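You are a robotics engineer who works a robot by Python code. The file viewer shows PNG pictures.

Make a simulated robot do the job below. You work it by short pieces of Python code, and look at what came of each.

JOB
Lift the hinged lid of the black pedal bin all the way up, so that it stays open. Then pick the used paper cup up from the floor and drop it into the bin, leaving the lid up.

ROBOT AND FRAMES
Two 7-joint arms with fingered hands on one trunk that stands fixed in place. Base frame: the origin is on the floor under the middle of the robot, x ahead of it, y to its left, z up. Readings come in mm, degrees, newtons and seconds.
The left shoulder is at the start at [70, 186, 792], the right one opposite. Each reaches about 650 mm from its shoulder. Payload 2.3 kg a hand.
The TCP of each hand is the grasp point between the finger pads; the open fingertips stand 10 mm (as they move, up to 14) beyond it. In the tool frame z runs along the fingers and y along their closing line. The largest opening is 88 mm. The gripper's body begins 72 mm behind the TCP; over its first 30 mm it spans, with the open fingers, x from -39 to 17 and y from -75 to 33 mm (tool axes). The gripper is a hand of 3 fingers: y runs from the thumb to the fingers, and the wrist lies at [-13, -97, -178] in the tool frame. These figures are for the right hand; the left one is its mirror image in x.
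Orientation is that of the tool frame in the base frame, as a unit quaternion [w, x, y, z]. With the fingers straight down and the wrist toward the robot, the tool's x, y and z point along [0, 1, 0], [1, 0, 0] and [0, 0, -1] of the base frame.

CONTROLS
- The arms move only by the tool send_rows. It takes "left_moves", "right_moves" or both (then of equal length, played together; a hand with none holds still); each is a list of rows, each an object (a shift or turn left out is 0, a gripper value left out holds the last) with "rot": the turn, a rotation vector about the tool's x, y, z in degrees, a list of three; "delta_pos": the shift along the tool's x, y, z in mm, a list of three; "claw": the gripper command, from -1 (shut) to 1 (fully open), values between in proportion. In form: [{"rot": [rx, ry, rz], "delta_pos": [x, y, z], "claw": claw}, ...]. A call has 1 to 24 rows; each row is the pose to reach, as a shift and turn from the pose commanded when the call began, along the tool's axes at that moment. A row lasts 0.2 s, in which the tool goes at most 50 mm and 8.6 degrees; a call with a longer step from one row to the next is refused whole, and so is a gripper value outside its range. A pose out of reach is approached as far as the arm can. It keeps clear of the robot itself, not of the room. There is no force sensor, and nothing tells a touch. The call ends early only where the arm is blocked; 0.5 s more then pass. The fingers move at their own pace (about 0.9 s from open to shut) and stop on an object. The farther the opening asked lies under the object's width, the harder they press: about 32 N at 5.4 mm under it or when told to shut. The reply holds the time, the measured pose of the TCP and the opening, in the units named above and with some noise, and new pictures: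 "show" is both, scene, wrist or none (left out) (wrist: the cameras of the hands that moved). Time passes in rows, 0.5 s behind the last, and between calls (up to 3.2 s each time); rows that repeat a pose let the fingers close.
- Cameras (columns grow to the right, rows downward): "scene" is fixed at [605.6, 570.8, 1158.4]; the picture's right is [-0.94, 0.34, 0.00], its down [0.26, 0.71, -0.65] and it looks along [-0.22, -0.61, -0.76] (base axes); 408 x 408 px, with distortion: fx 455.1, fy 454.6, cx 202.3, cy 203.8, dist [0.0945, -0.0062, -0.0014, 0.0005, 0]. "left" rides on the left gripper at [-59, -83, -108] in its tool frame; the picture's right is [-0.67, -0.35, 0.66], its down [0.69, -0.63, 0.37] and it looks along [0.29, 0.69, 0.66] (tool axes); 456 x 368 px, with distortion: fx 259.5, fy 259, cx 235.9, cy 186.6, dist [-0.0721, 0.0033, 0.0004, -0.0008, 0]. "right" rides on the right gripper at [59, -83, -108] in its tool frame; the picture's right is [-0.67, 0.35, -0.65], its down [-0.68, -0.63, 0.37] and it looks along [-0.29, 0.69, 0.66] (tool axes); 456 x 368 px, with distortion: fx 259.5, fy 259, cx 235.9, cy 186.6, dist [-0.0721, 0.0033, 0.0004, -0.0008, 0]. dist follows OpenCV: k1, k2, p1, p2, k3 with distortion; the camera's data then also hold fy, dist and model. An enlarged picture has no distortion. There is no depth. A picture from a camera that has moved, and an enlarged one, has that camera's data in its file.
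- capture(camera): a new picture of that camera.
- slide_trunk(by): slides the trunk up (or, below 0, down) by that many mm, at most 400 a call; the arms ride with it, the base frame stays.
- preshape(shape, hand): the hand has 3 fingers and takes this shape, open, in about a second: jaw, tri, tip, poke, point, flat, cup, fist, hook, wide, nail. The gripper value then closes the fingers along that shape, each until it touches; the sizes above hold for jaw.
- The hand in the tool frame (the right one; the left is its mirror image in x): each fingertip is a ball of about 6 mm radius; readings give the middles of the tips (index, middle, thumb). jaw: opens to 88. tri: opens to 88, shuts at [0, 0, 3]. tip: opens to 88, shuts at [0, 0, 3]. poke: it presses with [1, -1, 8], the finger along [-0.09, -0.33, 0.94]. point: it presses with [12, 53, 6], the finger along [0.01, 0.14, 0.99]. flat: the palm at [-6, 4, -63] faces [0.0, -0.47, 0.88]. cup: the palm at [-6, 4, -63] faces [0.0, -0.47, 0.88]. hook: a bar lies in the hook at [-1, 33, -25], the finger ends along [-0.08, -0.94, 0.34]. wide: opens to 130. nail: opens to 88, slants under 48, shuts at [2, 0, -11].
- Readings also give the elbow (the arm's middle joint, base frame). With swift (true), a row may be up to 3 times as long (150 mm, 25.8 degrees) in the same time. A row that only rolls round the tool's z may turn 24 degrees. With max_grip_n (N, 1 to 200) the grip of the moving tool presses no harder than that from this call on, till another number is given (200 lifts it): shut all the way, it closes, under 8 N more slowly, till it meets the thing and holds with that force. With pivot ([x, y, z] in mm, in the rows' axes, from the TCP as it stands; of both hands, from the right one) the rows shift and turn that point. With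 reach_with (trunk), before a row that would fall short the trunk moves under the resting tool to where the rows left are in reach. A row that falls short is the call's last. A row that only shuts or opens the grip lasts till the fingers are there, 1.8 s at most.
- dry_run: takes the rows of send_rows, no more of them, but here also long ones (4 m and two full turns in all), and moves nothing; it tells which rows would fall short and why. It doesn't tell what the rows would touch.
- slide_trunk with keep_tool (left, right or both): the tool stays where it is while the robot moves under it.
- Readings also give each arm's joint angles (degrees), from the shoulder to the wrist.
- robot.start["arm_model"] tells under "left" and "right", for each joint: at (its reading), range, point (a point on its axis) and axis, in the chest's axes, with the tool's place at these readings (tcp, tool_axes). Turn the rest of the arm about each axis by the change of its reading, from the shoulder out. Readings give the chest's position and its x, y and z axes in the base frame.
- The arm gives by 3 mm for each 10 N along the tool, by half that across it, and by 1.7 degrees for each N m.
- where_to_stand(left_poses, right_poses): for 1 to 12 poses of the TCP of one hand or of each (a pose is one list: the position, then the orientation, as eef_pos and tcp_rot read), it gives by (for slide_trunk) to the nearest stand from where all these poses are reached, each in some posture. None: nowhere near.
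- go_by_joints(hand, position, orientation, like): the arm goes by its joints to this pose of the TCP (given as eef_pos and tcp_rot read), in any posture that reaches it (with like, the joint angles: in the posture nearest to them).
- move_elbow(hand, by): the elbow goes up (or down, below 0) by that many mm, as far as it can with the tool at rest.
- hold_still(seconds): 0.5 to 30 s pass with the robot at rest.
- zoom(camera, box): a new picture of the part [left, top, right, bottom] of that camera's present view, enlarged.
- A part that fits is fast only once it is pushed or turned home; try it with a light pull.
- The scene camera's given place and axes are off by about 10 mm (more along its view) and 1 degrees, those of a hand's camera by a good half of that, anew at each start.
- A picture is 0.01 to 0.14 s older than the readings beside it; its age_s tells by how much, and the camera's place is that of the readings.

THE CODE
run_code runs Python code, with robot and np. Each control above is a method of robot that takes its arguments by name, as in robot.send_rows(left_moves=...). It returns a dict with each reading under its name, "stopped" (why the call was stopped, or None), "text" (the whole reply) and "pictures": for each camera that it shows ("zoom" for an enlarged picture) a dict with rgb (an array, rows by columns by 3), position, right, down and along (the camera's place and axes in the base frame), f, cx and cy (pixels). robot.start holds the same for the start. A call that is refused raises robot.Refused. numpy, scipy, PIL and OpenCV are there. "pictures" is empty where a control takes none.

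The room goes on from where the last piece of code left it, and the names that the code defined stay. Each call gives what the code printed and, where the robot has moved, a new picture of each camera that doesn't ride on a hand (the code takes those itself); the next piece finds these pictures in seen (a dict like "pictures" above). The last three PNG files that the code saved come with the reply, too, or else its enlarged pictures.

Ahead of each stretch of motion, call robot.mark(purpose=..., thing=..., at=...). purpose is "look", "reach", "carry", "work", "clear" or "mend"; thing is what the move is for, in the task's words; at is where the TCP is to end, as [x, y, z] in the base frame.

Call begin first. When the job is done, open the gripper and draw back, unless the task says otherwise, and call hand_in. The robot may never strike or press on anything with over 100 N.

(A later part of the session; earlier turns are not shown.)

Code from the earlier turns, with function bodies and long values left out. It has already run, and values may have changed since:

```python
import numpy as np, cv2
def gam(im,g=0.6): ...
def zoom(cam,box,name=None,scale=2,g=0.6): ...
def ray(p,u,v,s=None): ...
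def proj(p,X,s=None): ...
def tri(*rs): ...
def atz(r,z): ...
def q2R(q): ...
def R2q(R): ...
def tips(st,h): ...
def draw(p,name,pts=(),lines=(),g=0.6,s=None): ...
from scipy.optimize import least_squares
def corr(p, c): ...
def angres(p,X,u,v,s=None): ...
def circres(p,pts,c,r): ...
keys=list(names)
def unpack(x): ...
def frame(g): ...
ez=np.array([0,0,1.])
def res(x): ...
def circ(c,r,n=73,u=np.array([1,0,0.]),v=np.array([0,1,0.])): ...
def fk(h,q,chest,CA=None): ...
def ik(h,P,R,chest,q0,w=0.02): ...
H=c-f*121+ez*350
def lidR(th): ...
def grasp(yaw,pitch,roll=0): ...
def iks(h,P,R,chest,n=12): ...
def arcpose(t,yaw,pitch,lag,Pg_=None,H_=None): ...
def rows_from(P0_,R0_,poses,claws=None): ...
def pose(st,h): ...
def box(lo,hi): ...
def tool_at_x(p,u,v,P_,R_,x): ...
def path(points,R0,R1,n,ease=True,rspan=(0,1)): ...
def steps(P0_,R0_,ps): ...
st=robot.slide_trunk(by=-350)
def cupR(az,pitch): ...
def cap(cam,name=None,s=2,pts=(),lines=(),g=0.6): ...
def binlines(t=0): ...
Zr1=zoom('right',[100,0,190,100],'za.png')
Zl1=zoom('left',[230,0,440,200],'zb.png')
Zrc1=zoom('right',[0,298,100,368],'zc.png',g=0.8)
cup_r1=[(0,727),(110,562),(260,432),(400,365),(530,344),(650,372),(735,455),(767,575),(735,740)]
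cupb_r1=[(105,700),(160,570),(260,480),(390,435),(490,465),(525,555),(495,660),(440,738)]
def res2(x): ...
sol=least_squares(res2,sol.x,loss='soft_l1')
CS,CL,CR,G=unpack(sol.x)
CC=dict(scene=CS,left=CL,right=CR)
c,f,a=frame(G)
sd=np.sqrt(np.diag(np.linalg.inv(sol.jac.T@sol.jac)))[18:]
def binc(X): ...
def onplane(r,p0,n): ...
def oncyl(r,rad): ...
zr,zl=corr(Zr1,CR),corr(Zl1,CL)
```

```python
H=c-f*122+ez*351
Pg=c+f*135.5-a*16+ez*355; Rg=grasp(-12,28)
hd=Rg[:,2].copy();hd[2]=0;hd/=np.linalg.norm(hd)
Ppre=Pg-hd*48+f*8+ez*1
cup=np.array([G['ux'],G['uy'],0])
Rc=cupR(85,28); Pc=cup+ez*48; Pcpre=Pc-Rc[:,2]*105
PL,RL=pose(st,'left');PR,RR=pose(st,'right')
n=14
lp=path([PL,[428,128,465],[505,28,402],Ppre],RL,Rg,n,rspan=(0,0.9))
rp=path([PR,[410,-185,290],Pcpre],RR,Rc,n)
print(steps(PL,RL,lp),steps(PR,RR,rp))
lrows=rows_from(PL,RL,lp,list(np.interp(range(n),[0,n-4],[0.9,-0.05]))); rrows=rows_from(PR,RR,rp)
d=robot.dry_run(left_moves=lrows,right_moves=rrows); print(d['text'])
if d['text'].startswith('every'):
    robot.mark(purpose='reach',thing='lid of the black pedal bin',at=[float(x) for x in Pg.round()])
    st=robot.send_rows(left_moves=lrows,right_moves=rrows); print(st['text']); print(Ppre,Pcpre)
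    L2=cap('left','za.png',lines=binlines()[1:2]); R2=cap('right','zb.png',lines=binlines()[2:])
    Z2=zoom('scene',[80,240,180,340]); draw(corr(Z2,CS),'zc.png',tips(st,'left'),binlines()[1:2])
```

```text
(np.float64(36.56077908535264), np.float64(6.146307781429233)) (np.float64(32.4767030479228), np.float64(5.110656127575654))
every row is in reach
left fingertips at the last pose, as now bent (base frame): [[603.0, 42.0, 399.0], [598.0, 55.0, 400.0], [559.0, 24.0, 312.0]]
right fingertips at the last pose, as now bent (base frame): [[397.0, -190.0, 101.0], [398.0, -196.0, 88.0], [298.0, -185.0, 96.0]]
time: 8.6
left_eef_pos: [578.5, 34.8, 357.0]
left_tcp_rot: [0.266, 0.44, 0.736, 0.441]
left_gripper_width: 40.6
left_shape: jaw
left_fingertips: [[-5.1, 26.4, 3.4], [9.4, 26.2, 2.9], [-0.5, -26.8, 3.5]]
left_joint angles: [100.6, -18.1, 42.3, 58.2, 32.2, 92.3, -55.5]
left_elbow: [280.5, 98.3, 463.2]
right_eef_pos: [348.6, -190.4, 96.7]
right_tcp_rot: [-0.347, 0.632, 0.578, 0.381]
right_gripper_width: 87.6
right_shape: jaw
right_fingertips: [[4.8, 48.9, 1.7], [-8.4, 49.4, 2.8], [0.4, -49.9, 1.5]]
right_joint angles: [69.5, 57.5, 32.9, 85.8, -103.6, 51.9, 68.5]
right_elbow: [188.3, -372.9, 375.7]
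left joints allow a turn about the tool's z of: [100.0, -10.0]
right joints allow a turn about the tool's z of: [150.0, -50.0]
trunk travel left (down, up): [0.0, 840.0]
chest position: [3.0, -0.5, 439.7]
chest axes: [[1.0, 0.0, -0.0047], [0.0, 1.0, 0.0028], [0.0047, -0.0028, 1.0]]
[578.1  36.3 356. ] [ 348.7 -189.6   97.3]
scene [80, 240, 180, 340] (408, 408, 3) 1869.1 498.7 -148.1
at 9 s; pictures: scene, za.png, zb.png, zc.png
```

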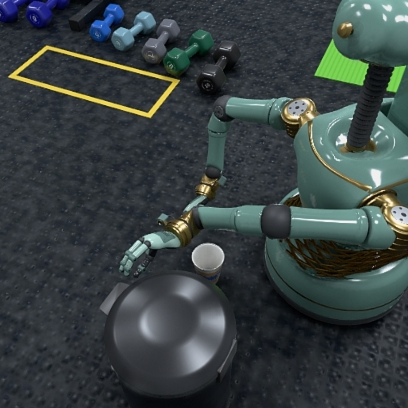

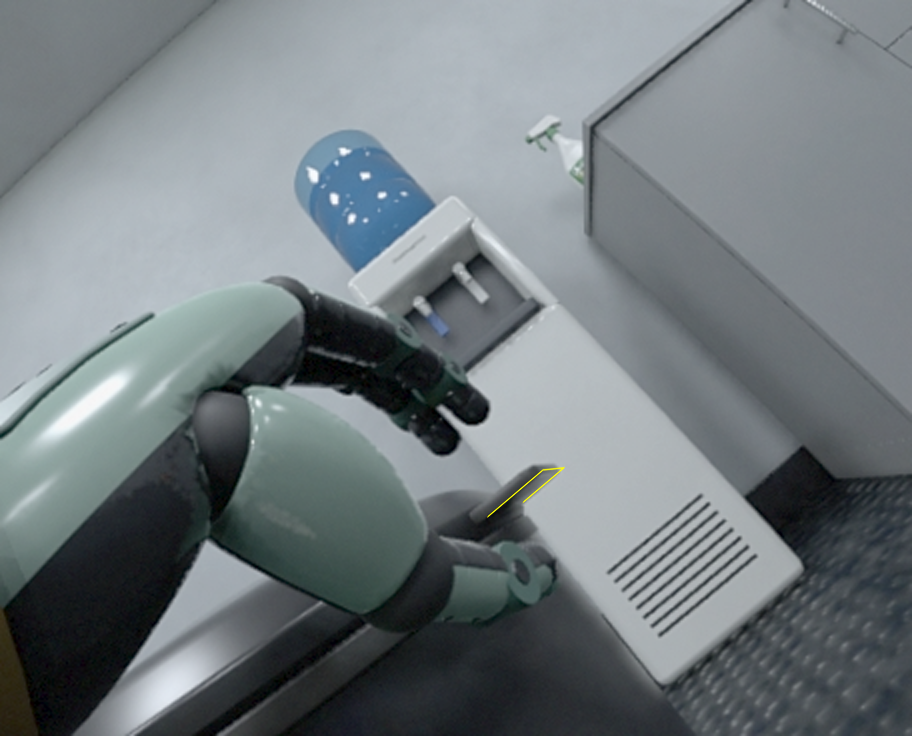

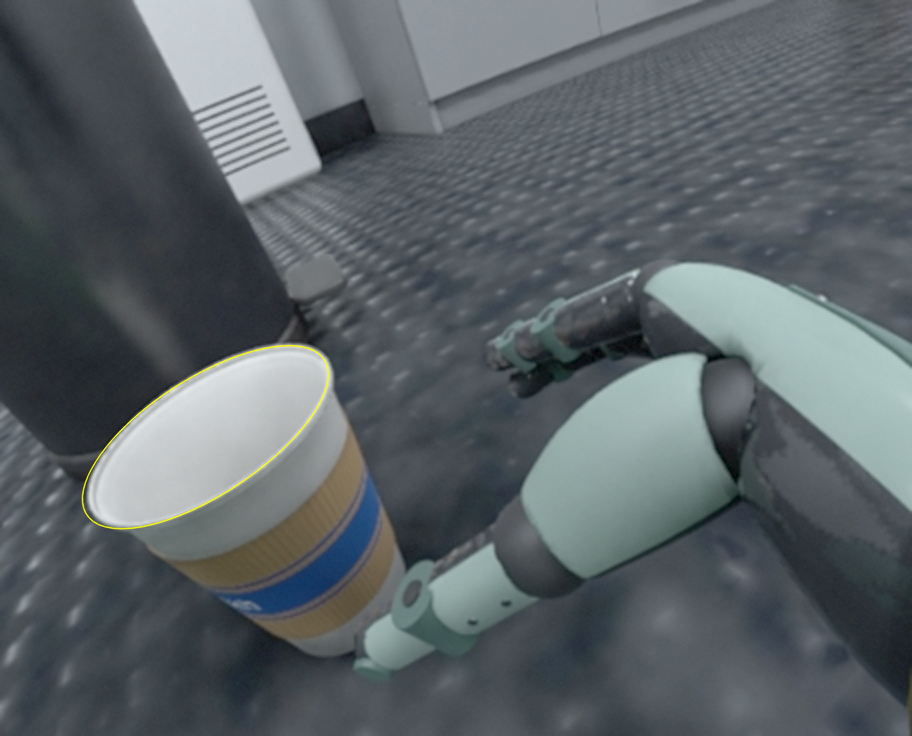

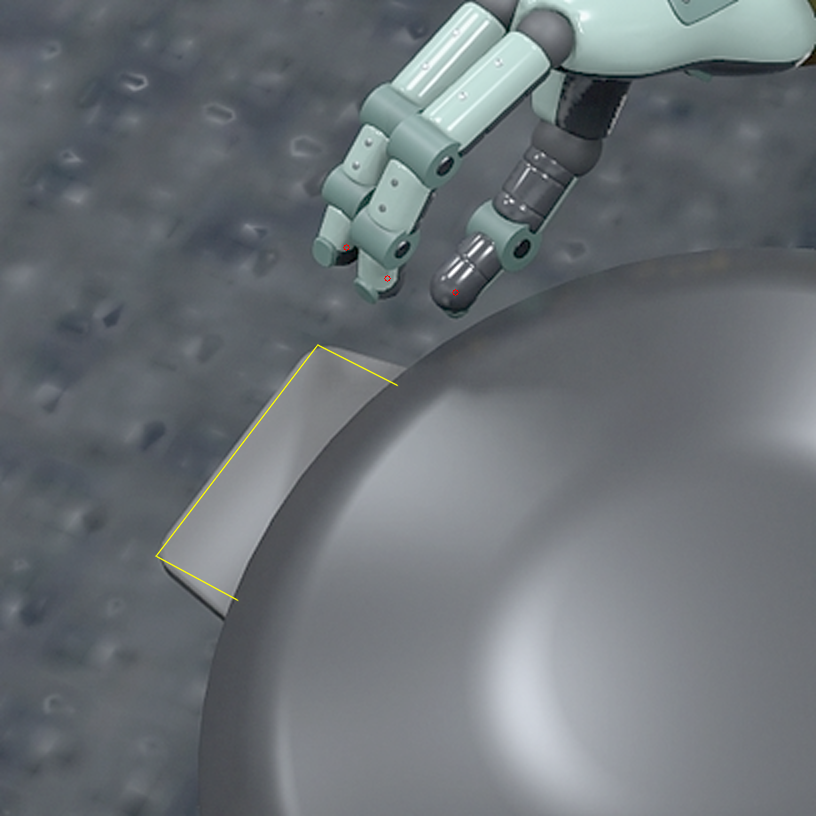

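```python
Zl3=zoom('left',[200,190,310,320]); zl=corr(Zl3,CL); draw(zl,'za.png',tips(st,'left'),binlines()[1:2])
def arcplan(t):
    s=t/105.
    return arcpose(t,-12+4*s,28-12*s,22*s)
PL,RL=pose(st,'left')
ths=[0,3,9,16,24,32,40,48,56,64,72,80,88,95,100,105,110,115]
ps=[arcplan(t) for t in ths]
d=robot.dry_run(left_moves=rows_from(PL,RL,ps)); print(d['text'])
q=np.array(st['left_joint angles']); ch=np.array(st['chest position'])
for t,(P,R) in zip(ths,ps):
    q,e=ik('left',P,R,ch,q,w=0.05); W=P+R@np.array([13,-97,-178])
    print(t,P,W,np.linalg.norm(W-(ch+[67,184.4,0])).round(),round(e,1),q,fk('left',q,ch)[2][3])
print(binc(PL),[binc(x) for x in tips(st,'left')])
```

```text
left [200, 190, 310, 320] (373, 456, 3) 722.5 172.7 -9.6
every row is in reach
left fingertips at the last pose, as now bent (base frame): [[368.0, 373.0, 590.0], [370.0, 374.0, 576.0], [392.0, 325.0, 583.0]]
0 [615.3  65.  355. ] [430.4 -19.  352.9] 423.0 0.0 [ 96.  -15.6  39.3  46.3  29.7  81.3 -57.6] [287.1 108.1 444.2]
3 [614.9  65.4 368.5] [430.3 -19.1 362.9] 421.0 0.0 [ 97.9 -15.1  40.2  47.9  29.7  82.4 -56. ] [287.4 110.  451.9]
9 [612.9  67.9 395.2] [429.2 -18.  382.9] 416.0 0.0 [101.9 -13.6  41.9  51.6  29.7  84.8 -52.8] [287.5 115.1 467.9]
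16 [608.2  73.5 425.8] [426.3 -14.8 405.9] 409.0 0.0 [106.6 -11.4  43.9  56.3  29.7  87.7 -49. ] [286.6 122.9 486.7]
24 [599.9  83.3 459.4] [420.9  -8.6 431.5] 400.0 0.0 [111.8  -8.3  46.2  62.2  29.7  91.3 -44.7] [283.9 134.3 507.8]
32 [588.7  96.5 490.8] [413.4   0.3 455.7] 390.0 0.0 [116.7  -4.6  48.4  68.3  29.7  95.  -40.3] [279.3 148.2 527.7]
40 [574.9 113.  519.6] [403.8  11.6 478.1] 378.0 0.0 [121.3  -0.4  50.5  74.7  29.7  98.8 -36. ] [273.  164.5 545.7]
48 [558.5 132.4 545. ] [392.4  25.2 498.4] 364.0 0.0 [125.5   4.3  52.4  81.1  29.6 102.6 -31.7] [265.  183.  561.3]
56 [540.1 154.4 566.7] [379.4  40.9 516. ] 349.0 0.0 [129.3   9.5  54.1  87.6  29.5 106.4 -27.5] [255.5 203.3 573.9]
64 [519.9 178.4 584.2] [365.   58.2 530.8] 333.0 0.0 [132.7  15.1  55.6  94.1  29.5 110.2 -23.3] [244.7 225.2 583.1]
72 [498.3 204.  597.1] [349.5  76.9 542.4] 316.0 0.0 [138.6  19.2  53.  100.6  33.2 112.  -15.9] [227.3 241.9 596.8]
80 [475.7 230.8 605.3] [333.3  96.7 550.6] 299.0 0.0 [146.1  22.1  47.6 107.   39.  112.   -6.5] [204.7 254.4 611.9]
88 [452.7 258.2 608.5] [316.5 117.2 555.3] 280.0 0.0 [152.7  25.6  42.9 113.3  43.  112.    2. ] [182.8 268.8 620.9]
95 [432.4 282.2 607.2] [301.6 135.3 556.4] 264.0 0.0 [157.9  29.1  38.9 118.7  45.5 112.    8.9] [164.3 282.5 624.5]
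100 [418.1 299.2 603.9] [291.1 148.3 555.5] 252.0 0.0 [161.5  31.8  35.9 122.5  46.7 112.   13.6] [151.5 292.9 624.7]
105 [404.1 315.9 598.7] [280.6 161.1 553.2] 240.0 0.0 [165.   34.6  32.8 126.2  47.5 112.   18.1] [139.2 303.6 623.1]
110 [390.3 332.2 591.6] [270.4 173.8 549.5] 229.0 4.6 [167.   37.1  29.9 128.5  47.6 112.   22.8] [132.  312.9 619.4]
115 [377.  348.  582.7] [260.4 186.1 544.5] 217.0 14.6 [167.   37.7  26.6 129.1  48.2 112.   29.6] [132.2 315.6 617.3]
[134.9 -63.6 357. ] [array([143. , -49.6, 378.7]), array([128.7, -47.1, 378.7]), array([133.5, -73. , 331.7])]
at 9 s; pictures: scene, za.png
```

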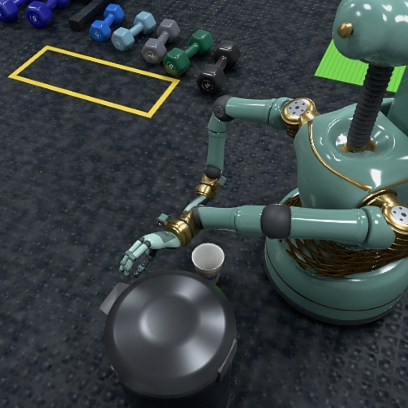

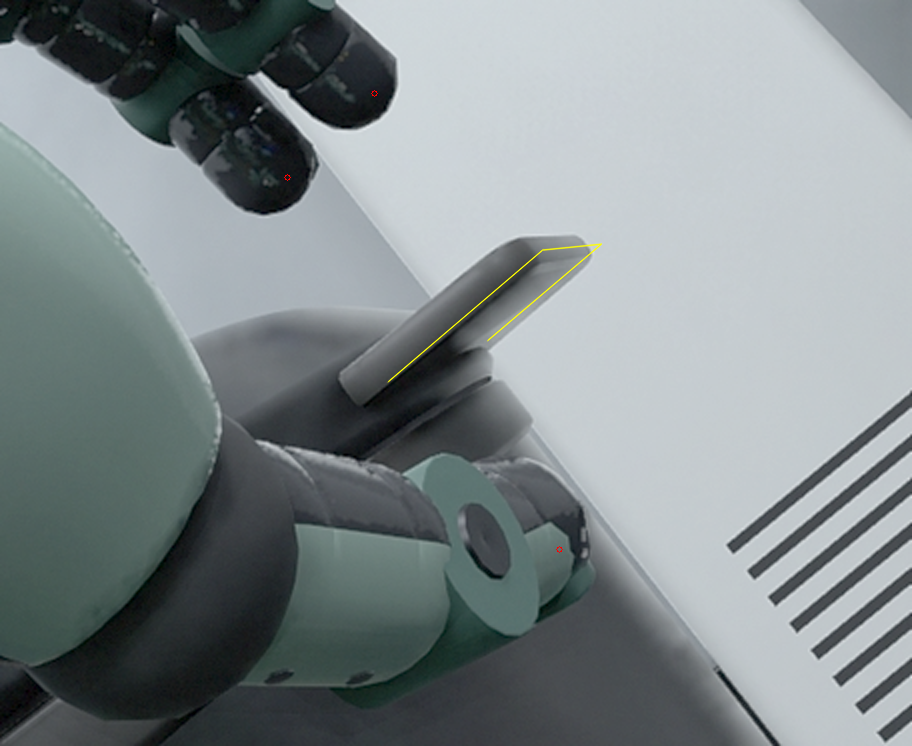

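```python
Pg=c+f*136.5-a*15+ez*356
def arcplan(t):
    s=t/105.
    P,R=arcpose(t,-10+6*s,28-12*s,20*s)
    return P+lidR(t)@f*1.0*s,R
P1,R1_=arcplan(0)
ps=[arcplan(t) for t in ths]
d=robot.dry_run(left_moves=rows_from(PL,RL,ps)); print(d['text'])
if d['text'].startswith('every'):
    lp=path([PL,(PL+P1)/2+f*2,P1],RL,R1_,5)+[(P1,R1_)]
    st=robot.send_rows(left_moves=rows_from(PL,RL,lp,[-0.05,-0.05,-0.1,-0.3,-0.55,-0.65])); print(st['text'])
    print(binc(pose(st,'left')[0]),[binc(x) for x in tips(st,'left')])
    Zl3=zoom('left',[200,190,310,320]); zl=corr(Zl3,CL); draw(zl,'za.png',tips(st,'left'),binlines()[1:2])
    Z2=zoom('scene',[80,250,160,330]); draw(corr(Z2,CS),'zc.png',tips(st,'left'),binlines()[1:2])
```

```text
every row is in reach
left fingertips at the last pose, as now bent (base frame): [[368.0, 375.0, 589.0], [369.0, 375.0, 575.0], [391.0, 327.0, 586.0]]
time: 11.1
left_eef_pos: [615.8, 64.7, 357.7]
left_tcp_rot: [0.257, 0.428, 0.741, 0.448]
left_gripper_width: 13.9
left_shape: jaw
left_fingertips: [[-5.2, 8.4, 1.4], [9.2, 8.9, 0.9], [-0.7, -6.7, 0.0]]
left_joint angles: [94.3, -18.0, 39.2, 40.8, 30.9, 81.4, -60.1]
left_elbow: [284.7, 100.4, 437.5]
right_eef_pos: [348.6, -190.5, 96.7]
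right_tcp_rot: [-0.347, 0.632, 0.578, 0.381]
right_gripper_width: 87.6
right_shape: jaw
right_fingertips: [[4.8, 48.9, 1.7], [-8.4, 49.4, 2.8], [0.4, -49.9, 1.5]]
right_joint angles: [69.5, 57.5, 32.9, 85.8, -103.6, 51.9, 68.5]
right_elbow: [188.3, -372.9, 375.7]
left joints allow a turn about the tool's z of: [110.0, 0.0]
trunk travel left (down, up): [0.0, 840.0]
chest position: [3.1, -0.6, 439.7]
chest axes: [[1.0, 0.0, -0.005], [0.0, 1.0, 0.0029], [0.005, -0.0029, 1.0]]
[136.  -15.8 357.7] [array([142.1, -11.6, 364.5]), array([127.9,  -9.3, 365.2]), array([136.2, -19. , 351.8])]
left [200, 190, 310, 320] (373, 456, 3) 722.5 172.7 -9.6
scene [80, 250, 160, 330] (408, 408, 3) 2335.6 623.5 -236.1
at 11 s; pictures: scene, za.png, zc.png
```

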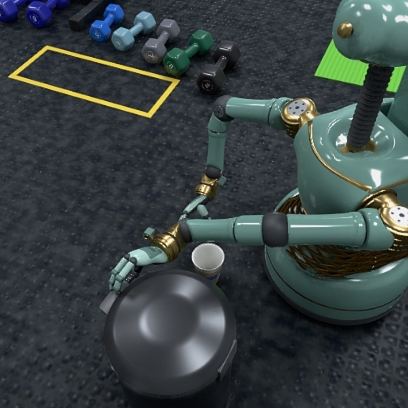

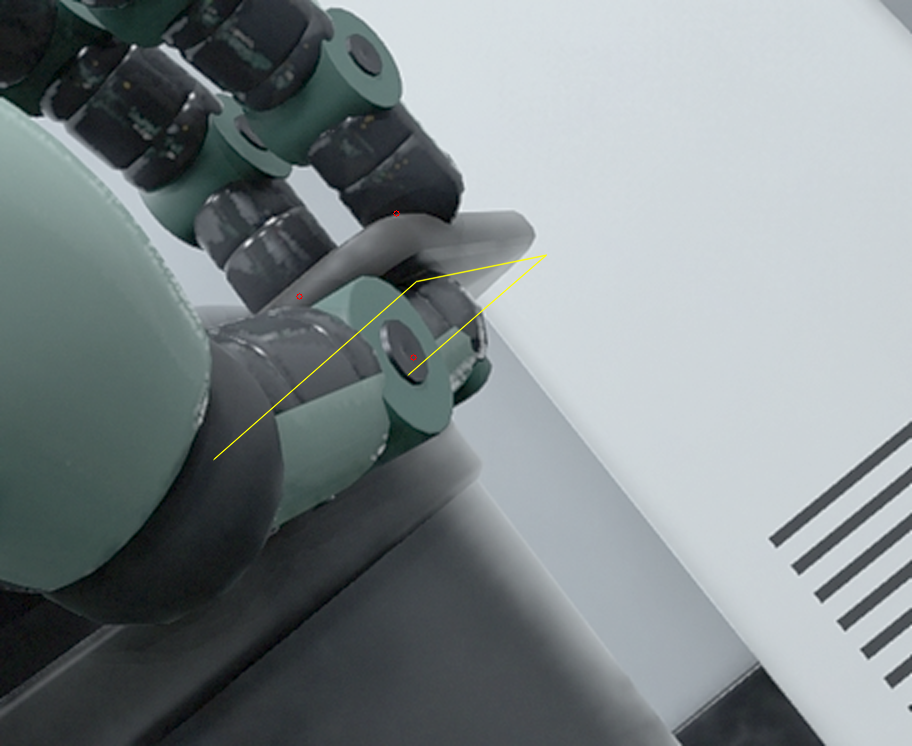

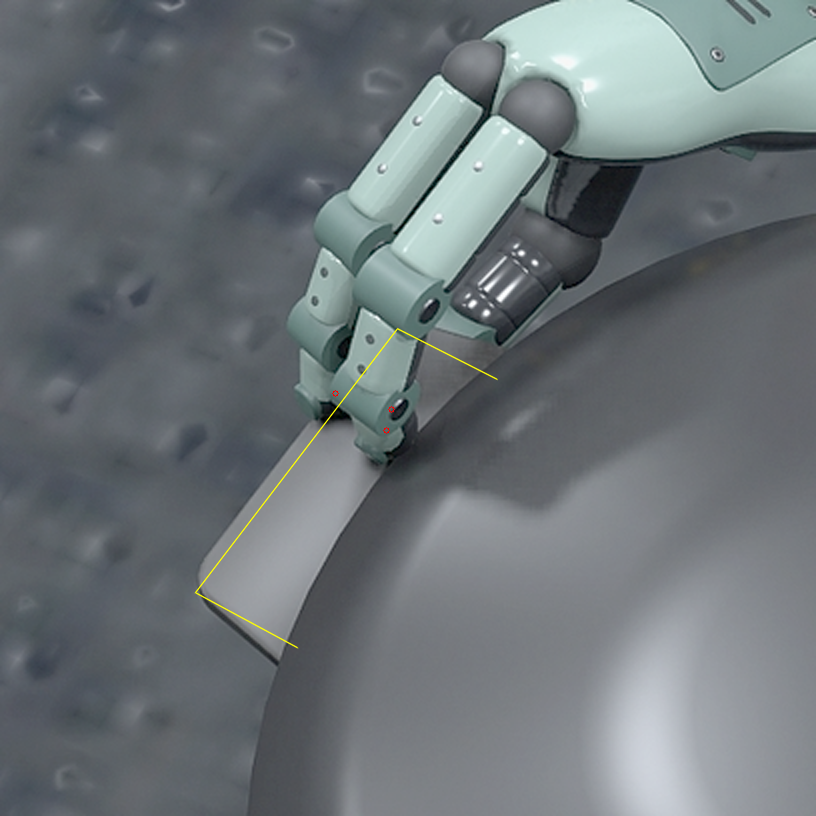

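```python
d=robot.dry_run(left_moves=[{'delta_pos':[0,0,0]}]); print(d['text'])
print([binc(x) for x in d['left fingertips at the last pose, as now bent (base frame)']])
Zl3=zoom('left',[210,200,290,280],'za.png',g=0.5)
Z3=zoom('scene',[80,228,260,408]); draw(corr(Z3,CS),'zb.png',[],binlines(0)[:2])
R3=cap('right','zc.png',lines=[circ(c+ez*2,G['rb'])])
print(np.abs(R3['rgb'].astype(int)-R2['rgb']).mean())
```

```text
every row is in reach
left fingertips at the last pose, as now bent (base frame): [[624.0, 63.0, 363.0], [617.0, 75.0, 364.0], [615.0, 63.0, 350.0]]
[array([142.6, -10.6, 363. ]), array([128.9,  -8.3, 364. ]), array([136.8, -17.5, 350. ])]
left [210, 200, 290, 280] (373, 456, 3) 1187.8 162.1 -61.4
scene [80, 228, 260, 408] (408, 408, 3) 1036.4 276.7 -52.5
1.469568395626748
at 11 s; pictures: scene, za.png, zb.png, zc.png
```

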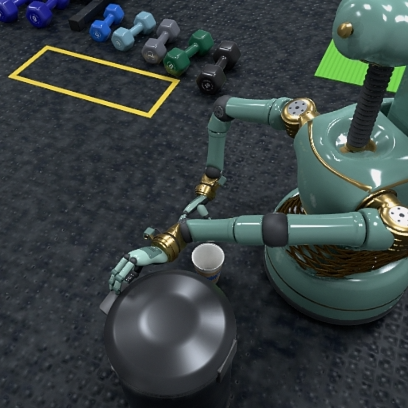

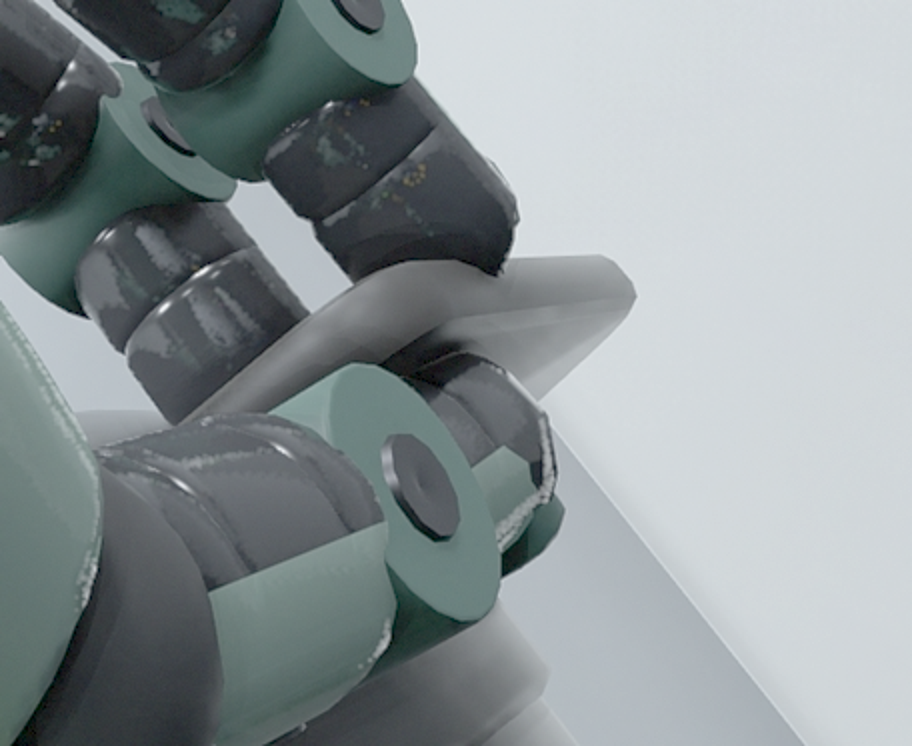

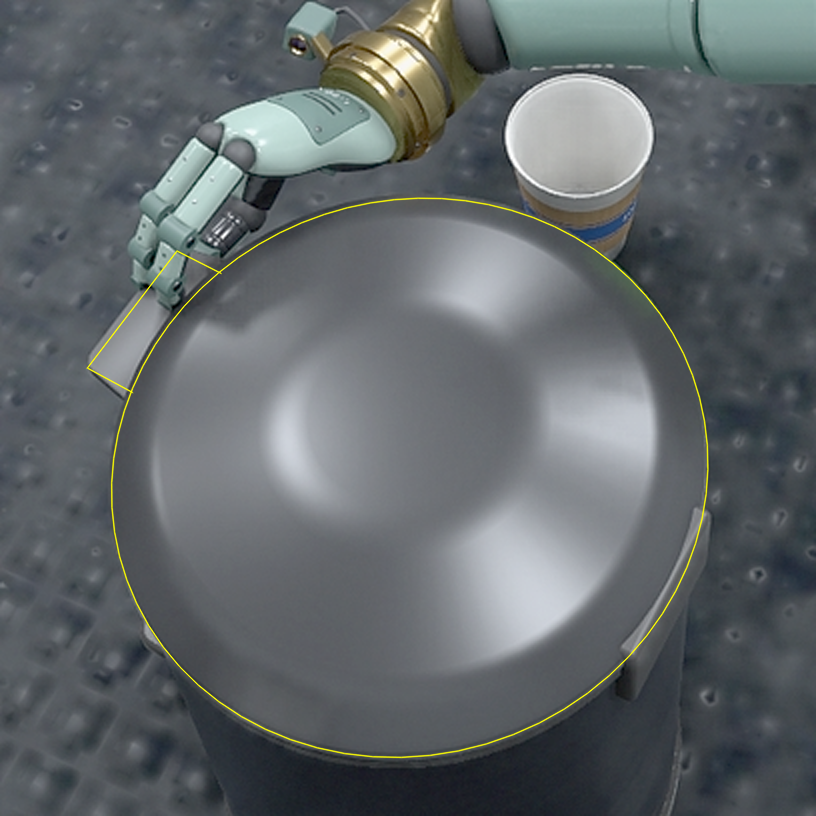

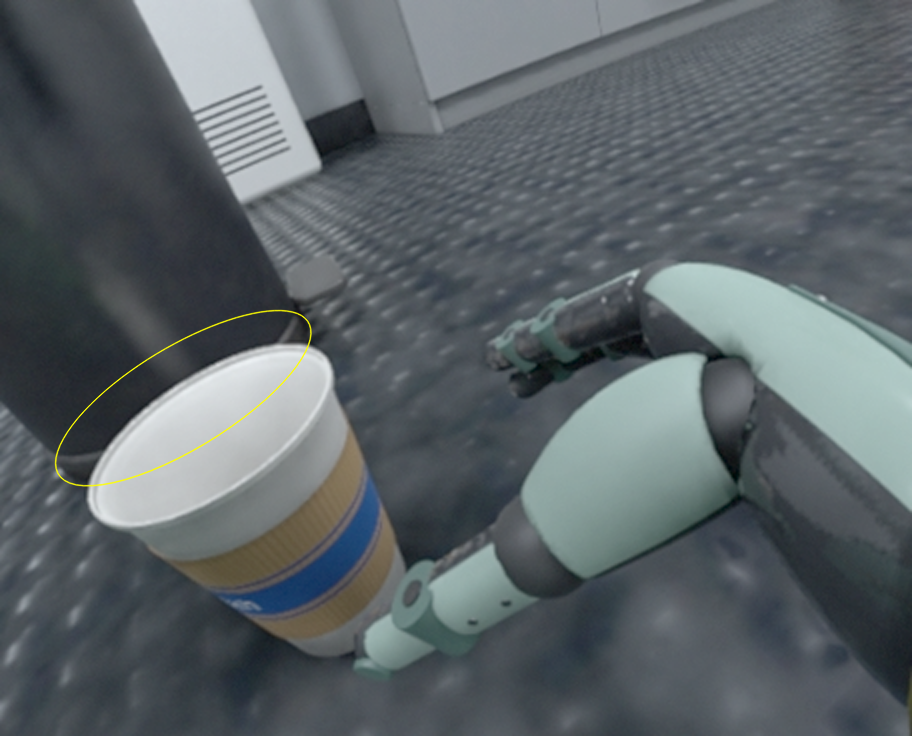

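```python
PL,RL=pose(st,'left')
ths=[2.5,6.5,12,18,24,30,36,42,48,53.5,57.5,60]
ps=[arcplan(t) for t in ths]; print(steps(PL,RL,ps))
rows=rows_from(PL,RL,ps)
d=robot.dry_run(left_moves=rows); print(d['text'])
if d['text'].startswith('every'):
    robot.mark(purpose='work',thing='lid of the black pedal bin',at=[float(x) for x in arcplan(100)[0].round()])
    st=robot.send_rows(left_moves=rows); print(st['text']); print(ps[-1][0])
    Zl3=zoom('left',[190,170,320,320]); zl=corr(Zl3,CL); draw(zl,'za.png',tips(st,'left'),binlines(60)[1:2])
    Z3=zoom('scene',[80,208,280,408]); draw(corr(Z3,CS),'zb.png',[],binlines(60)[:2]+[circ(c+ez*350,125.5)])
```

```text
(np.float64(27.106559737477074), np.float64(5.0237130744528535))
every row is in reach
left fingertips at the last pose, as now bent (base frame): [[534.0, 171.0, 585.0], [529.0, 180.0, 575.0], [534.0, 162.0, 573.0]]
time: 14.4
left_eef_pos: [531.7, 166.7, 576.5]
left_tcp_rot: [0.558, 0.139, 0.749, 0.329]
left_gripper_width: 13.9
left_shape: jaw
left_fingertips: [[-3.8, 13.4, 3.8], [9.0, 14.6, 4.3], [-0.4, -14.7, 2.6]]
left_joint angles: [130.2, 10.8, 56.6, 87.6, 32.0, 109.6, -26.2]
left_elbow: [253.7, 207.7, 581.6]
right_eef_pos: [348.6, -190.4, 96.7]
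right_tcp_rot: [-0.347, 0.632, 0.578, 0.381]
right_gripper_width: 87.6
right_shape: jaw
right_fingertips: [[4.8, 48.9, 1.7], [-8.4, 49.4, 2.8], [0.4, -49.9, 1.5]]
right_joint angles: [68.2, 56.5, 33.2, 84.3, -103.3, 52.8, 68.9]
right_elbow: [189.6, -370.1, 373.6]
left joints allow a turn about the tool's z of: [290.0, -260.0]
trunk travel left (down, up): [0.0, 840.0]
chest position: [1.5, -0.5, 443.8]
chest axes: [[1.0, 0.0001, -0.0045], [-0.0001, 1.0, 0.0019], [0.0045, -0.0019, 1.0]]
[530.9 166.8 577.9]
left [190, 170, 320, 320] (373, 456, 3) 626.6 180.0 40.4
scene [80, 208, 280, 408] (408, 408, 3) 933.1 249.1 -6.6
at 14 s; pictures: scene, za.png, zb.png
```

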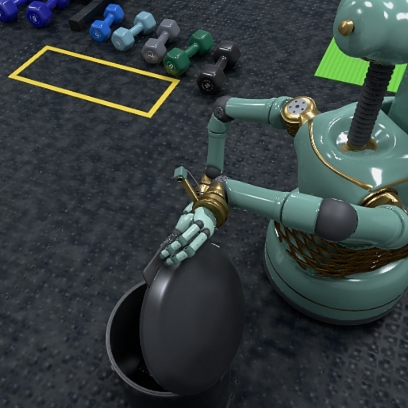

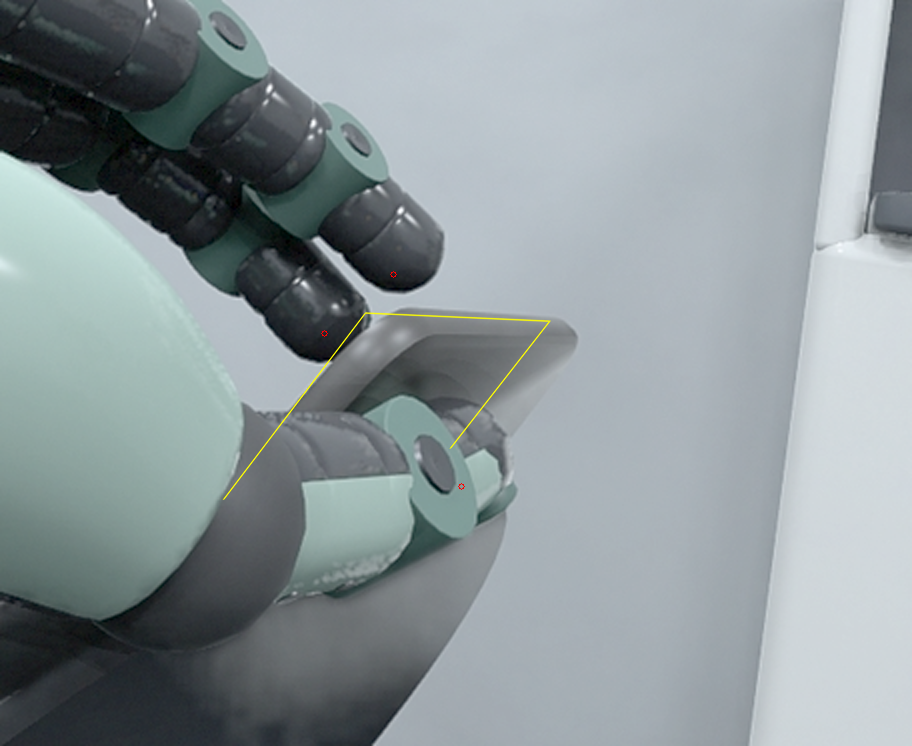

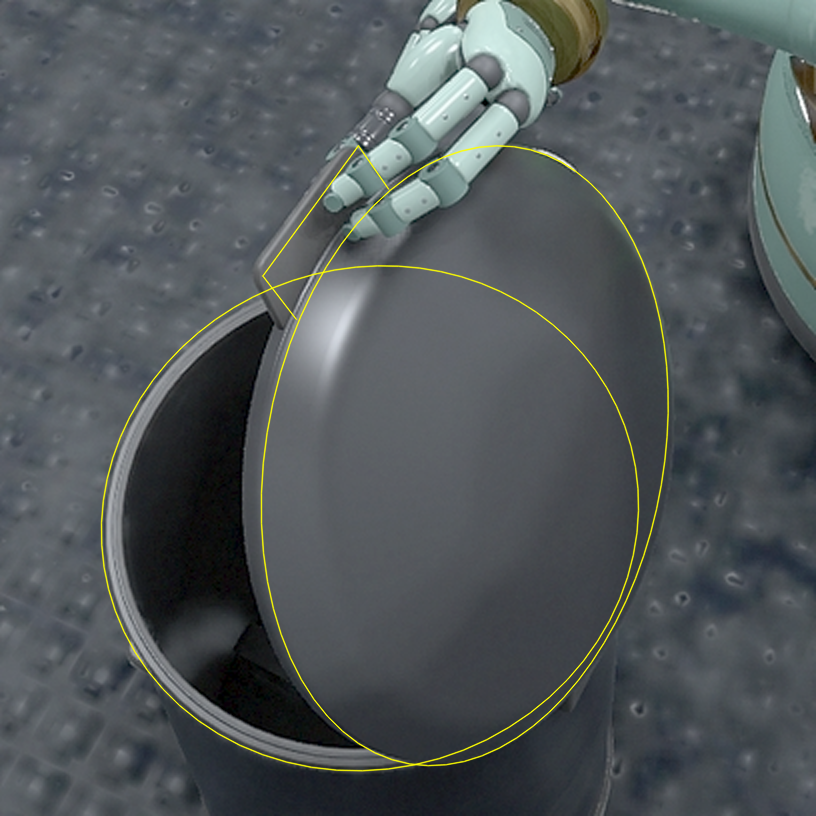

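```python
PL,RL=pose(st,'left')
ths=[62.5,67,72.5,78,83,87.5,90.5,92]
ps=[arcplan(t) for t in ths]; print(steps(PL,RL,ps))
rows=rows_from(PL,RL,ps)
d=robot.dry_run(left_moves=rows); print(d['text'])
def look(t):
    global Zl3,Z3
    Zl3=zoom('left',[190,170,320,320]); zl=corr(Zl3,CL); draw(zl,'za.png',tips(st,'left'),binlines(t)[1:2])
    Z3=zoom('scene',[95,208,295,408]); draw(corr(Z3,CS),'zb.png',[],binlines(t)[:2]+[circ(c+ez*350,125.5)])
if d['text'].startswith('every'):
    st=robot.send_rows(left_moves=rows); print(st['text']); print(ps[-1][0])
    look(92)
```

```text
(np.float64(24.877133868813047), np.float64(4.5720662672943995))
every row is in reach
left fingertips at the last pose, as now bent (base frame): [[442.0, 286.0, 618.0], [440.0, 291.0, 605.0], [450.0, 262.0, 606.0]]
time: 16.5
left_eef_pos: [441.3, 274.7, 610.3]
left_tcp_rot: [0.666, -0.036, 0.708, 0.231]
left_gripper_width: 13.4
left_shape: jaw
left_fingertips: [[-3.8, 13.4, 3.8], [9.0, 14.6, 4.3], [-0.4, -14.7, 2.6]]
left_joint angles: [157.1, 26.5, 41.5, 114.2, 50.2, 110.6, 5.7]
left_elbow: [169.5, 272.9, 631.8]
right_eef_pos: [348.6, -190.3, 96.8]
right_tcp_rot: [-0.347, 0.632, 0.578, 0.381]
right_gripper_width: 87.6
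right_shape: jaw
right_fingertips: [[4.8, 48.9, 1.7], [-8.4, 49.4, 2.8], [0.4, -49.9, 1.5]]
right_joint angles: [68.5, 56.7, 33.1, 84.5, -103.4, 52.6, 68.9]
right_elbow: [189.4, -370.9, 373.4]
left joints allow a turn about the tool's z of: [60.0, -220.0]
trunk travel left (down, up): [0.0, 840.0]
chest position: [0.7, -0.8, 441.1]
chest axes: [[1.0, 0.0001, -0.0037], [-0.0001, 1.0, 0.0011], [0.0037, -0.0011, 1.0]]
[441.2 273.4 610. ]
left [190, 170, 320, 320] (373, 456, 3) 626.6 180.0 40.4
scene [95, 208, 295, 408] (408, 408, 3) 932.7 218.7 -6.5
at 16 s; pictures: scene, za.png, zb.png
```

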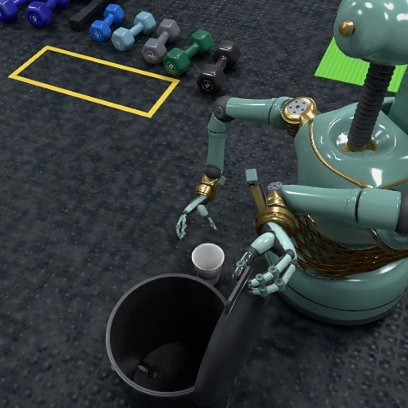

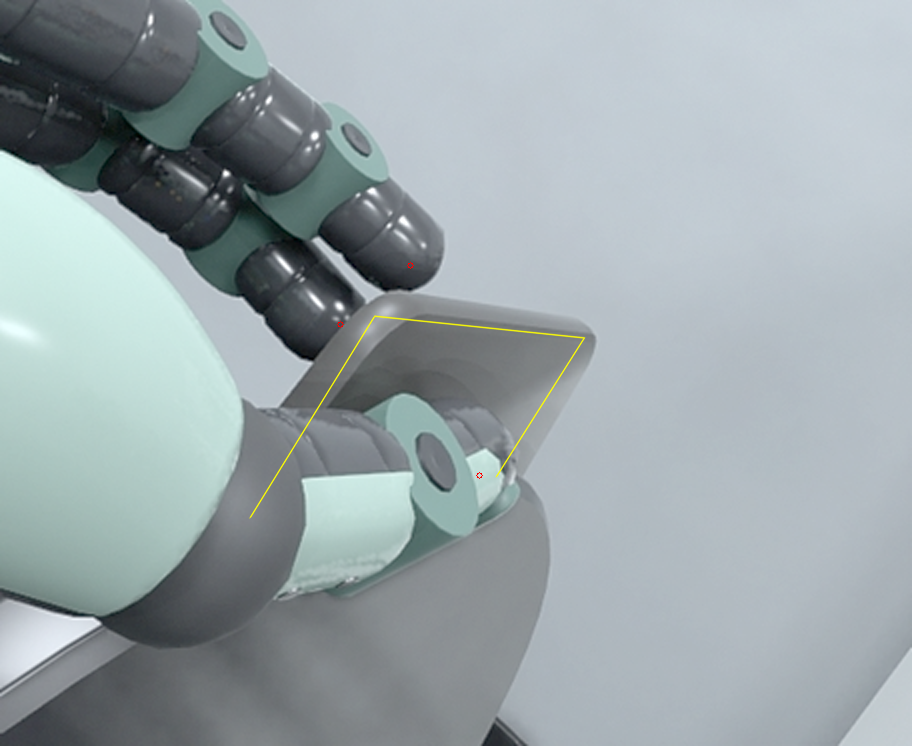

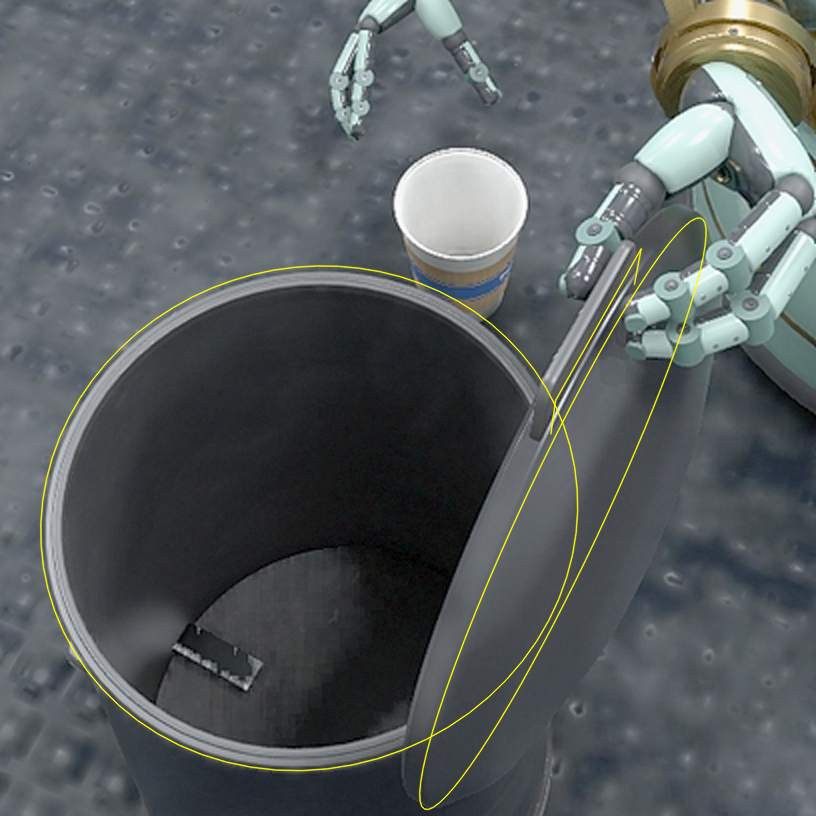

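```python
Z92=Z3; L92=Zl3
PL,RL=pose(st,'left')
ths=[94,96.5,98.5]
ps=[arcplan(t) for t in ths]
rows=rows_from(PL,RL,ps)
d=robot.dry_run(left_moves=rows); print(d['text'])
def rimshift(A,B,box):
    x0,y0,x1,y1=box
    g=lambda z:cv2.cvtColor(z['rgb'],cv2.COLOR_RGB2GRAY).astype(np.float32)[y0:y1,x0:x1]
    W=np.eye(2,3,dtype=np.float32)
    cv2.findTransformECC(g(A),g(B),W,cv2.MOTION_TRANSLATION,(3,100,1e-5)); return W[:,2]
if d['text'].startswith('every'):
    st=robot.send_rows(left_moves=rows); print(st['text']); print(ps[-1][0])
    look(98.5); print('rim shift px',rimshift(Z92,Z3,(15,130,150,390)))
```

```text
every row is in reach
left fingertips at the last pose, as now bent (base frame): [[422.0, 308.0, 614.0], [421.0, 311.0, 600.0], [432.0, 283.0, 604.0]]
time: 17.6
left_eef_pos: [424.5, 293.4, 606.9]
left_tcp_rot: [0.684, -0.071, 0.696, 0.206]
left_gripper_width: 15.0
left_shape: jaw
left_fingertips: [[-3.8, 13.4, 3.8], [9.0, 14.6, 4.3], [-0.9, -20.0, 2.1]]
left_joint angles: [159.9, 32.0, 40.9, 119.3, 50.2, 112.6, 10.1]
left_elbow: [155.0, 296.5, 629.3]
right_eef_pos: [348.8, -190.8, 96.9]
right_tcp_rot: [-0.347, 0.632, 0.578, 0.381]
right_gripper_width: 87.6
right_shape: jaw
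right_fingertips: [[4.8, 48.9, 1.7], [-8.4, 49.4, 2.8], [0.4, -49.9, 1.5]]
right_joint angles: [68.7, 56.8, 33.0, 84.7, -103.5, 52.5, 68.9]
right_elbow: [185.4, -369.5, 372.8]
left joints allow a turn about the tool's z of: [130.0, -220.0]
trunk travel left (down, up): [0.0, 840.0]
chest position: [1.4, -1.0, 441.2]
chest axes: [[1.0, -0.0008, -0.0044], [0.0008, 1.0, 0.0023], [0.0044, -0.0023, 1.0]]
[422.4 295.7 606.8]
left [190, 170, 320, 320] (373, 456, 3) 626.6 180.0 40.4
scene [95, 208, 295, 408] (408, 408, 3) 932.7 218.7 -6.5
rim shift px [ 4.6 -3.2]
at 18 s; pictures: scene, za.png, zb.png
```

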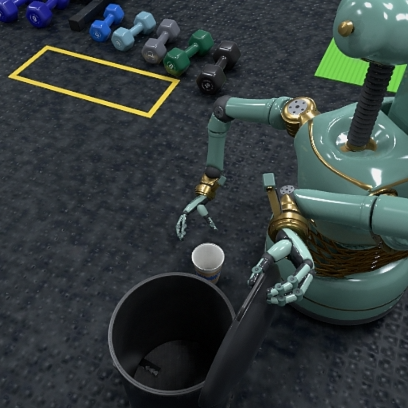

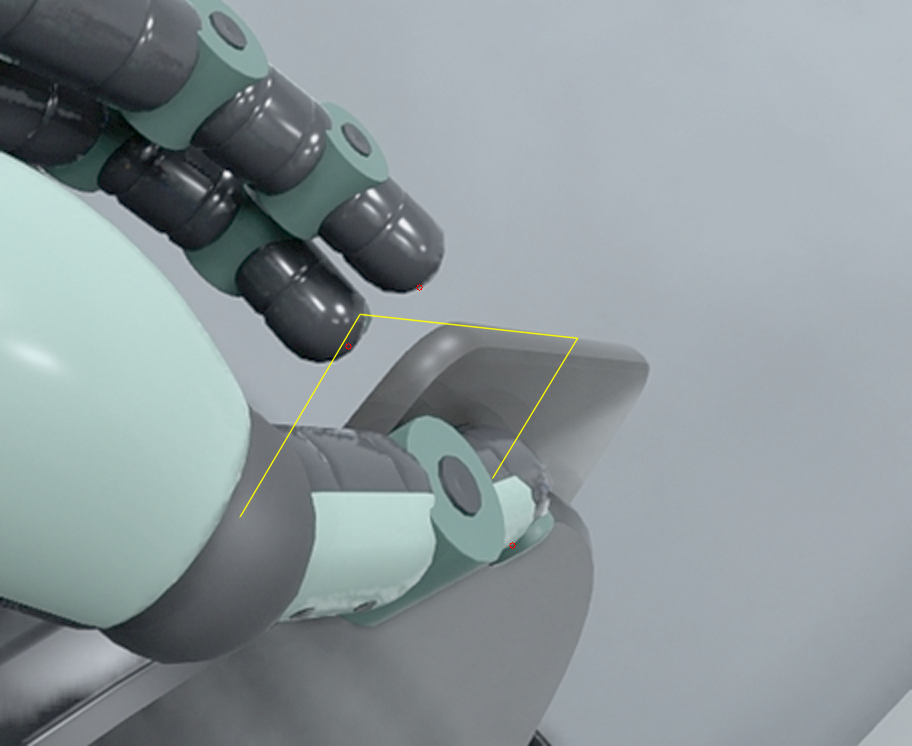

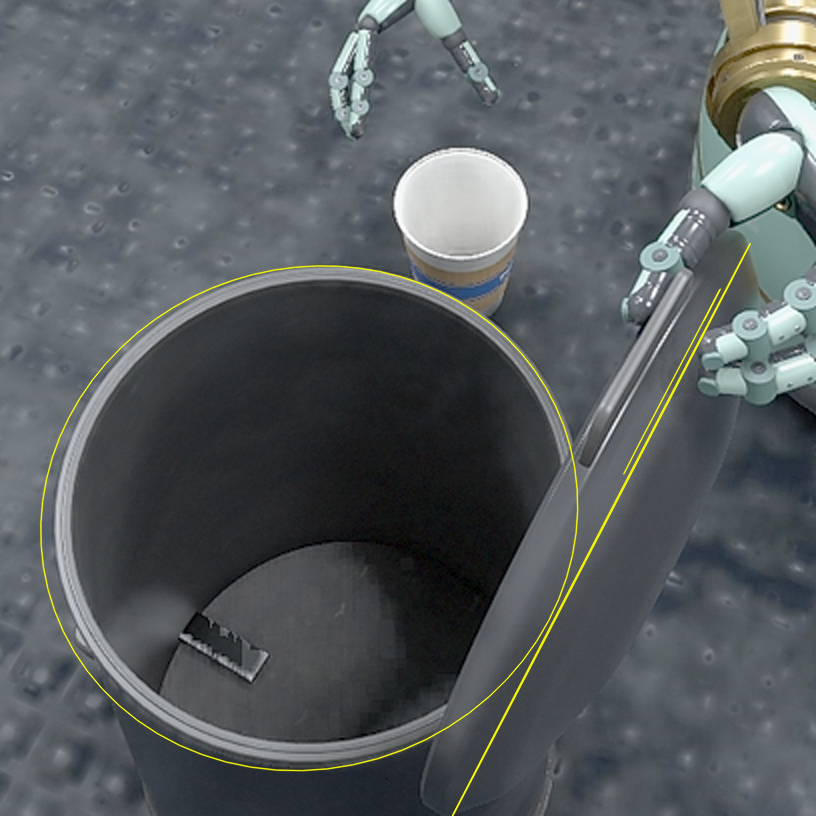

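```python
Pcmd,Rcmd=arcplan(98.5)
ths=[97.8,97,96.2,95.5,95]
ps=[(arcplan(t)[0]+ez*0.5*i,arcplan(t)[1]) for i,t in enumerate(ths)]
rows=rows_from(Pcmd,Rcmd,ps,[-0.65,-0.55,-0.45,-0.32,-0.18])
robot.mark(purpose='clear',thing='lid of the black pedal bin',at=[float(x) for x in ps[-1][0].round()])
st=robot.send_rows(left_moves=rows); print(st['text']); print(ps[-1][0])
look(92); print('rim shift px',rimshift(Z92,Z3,(15,130,150,390)))
```

```text
time: 19.4
left_eef_pos: [434.2, 284.5, 609.8]
left_tcp_rot: [0.675, -0.052, 0.703, 0.219]
left_gripper_width: 35.3
left_shape: jaw
left_fingertips: [[-5.3, 24.1, 2.7], [9.3, 23.4, 3.0], [1.1, -24.1, 2.7]]
left_joint angles: [158.6, 28.9, 41.3, 116.2, 50.3, 111.2, 7.4]
left_elbow: [160.9, 285.8, 627.1]
right_eef_pos: [348.4, -191.6, 96.5]
right_tcp_rot: [-0.347, 0.633, 0.577, 0.382]
right_gripper_width: 87.6
right_shape: jaw
right_fingertips: [[4.8, 48.9, 1.7], [-8.4, 49.4, 2.8], [0.4, -49.9, 1.5]]
right_joint angles: [68.6, 56.8, 33.0, 84.5, -103.6, 52.7, 69.1]
right_elbow: [190.9, -371.9, 376.0]
left joints allow a turn about the tool's z of: [130.0, -220.0]
trunk travel left (down, up): [0.0, 840.0]
chest position: [2.8, 0.3, 441.7]
chest axes: [[1.0, 0.0003, -0.0036], [-0.0003, 1.0, 0.001], [0.0036, -0.001, 1.0]]
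[432.5 283.7 611. ]
left [190, 170, 320, 320] (373, 456, 3) 626.6 180.0 40.4
scene [95, 208, 295, 408] (408, 408, 3) 932.7 218.7 -6.5
rim shift px [ 3.7 -4.9]
at 19 s; pictures: scene, za.png, zb.png
```

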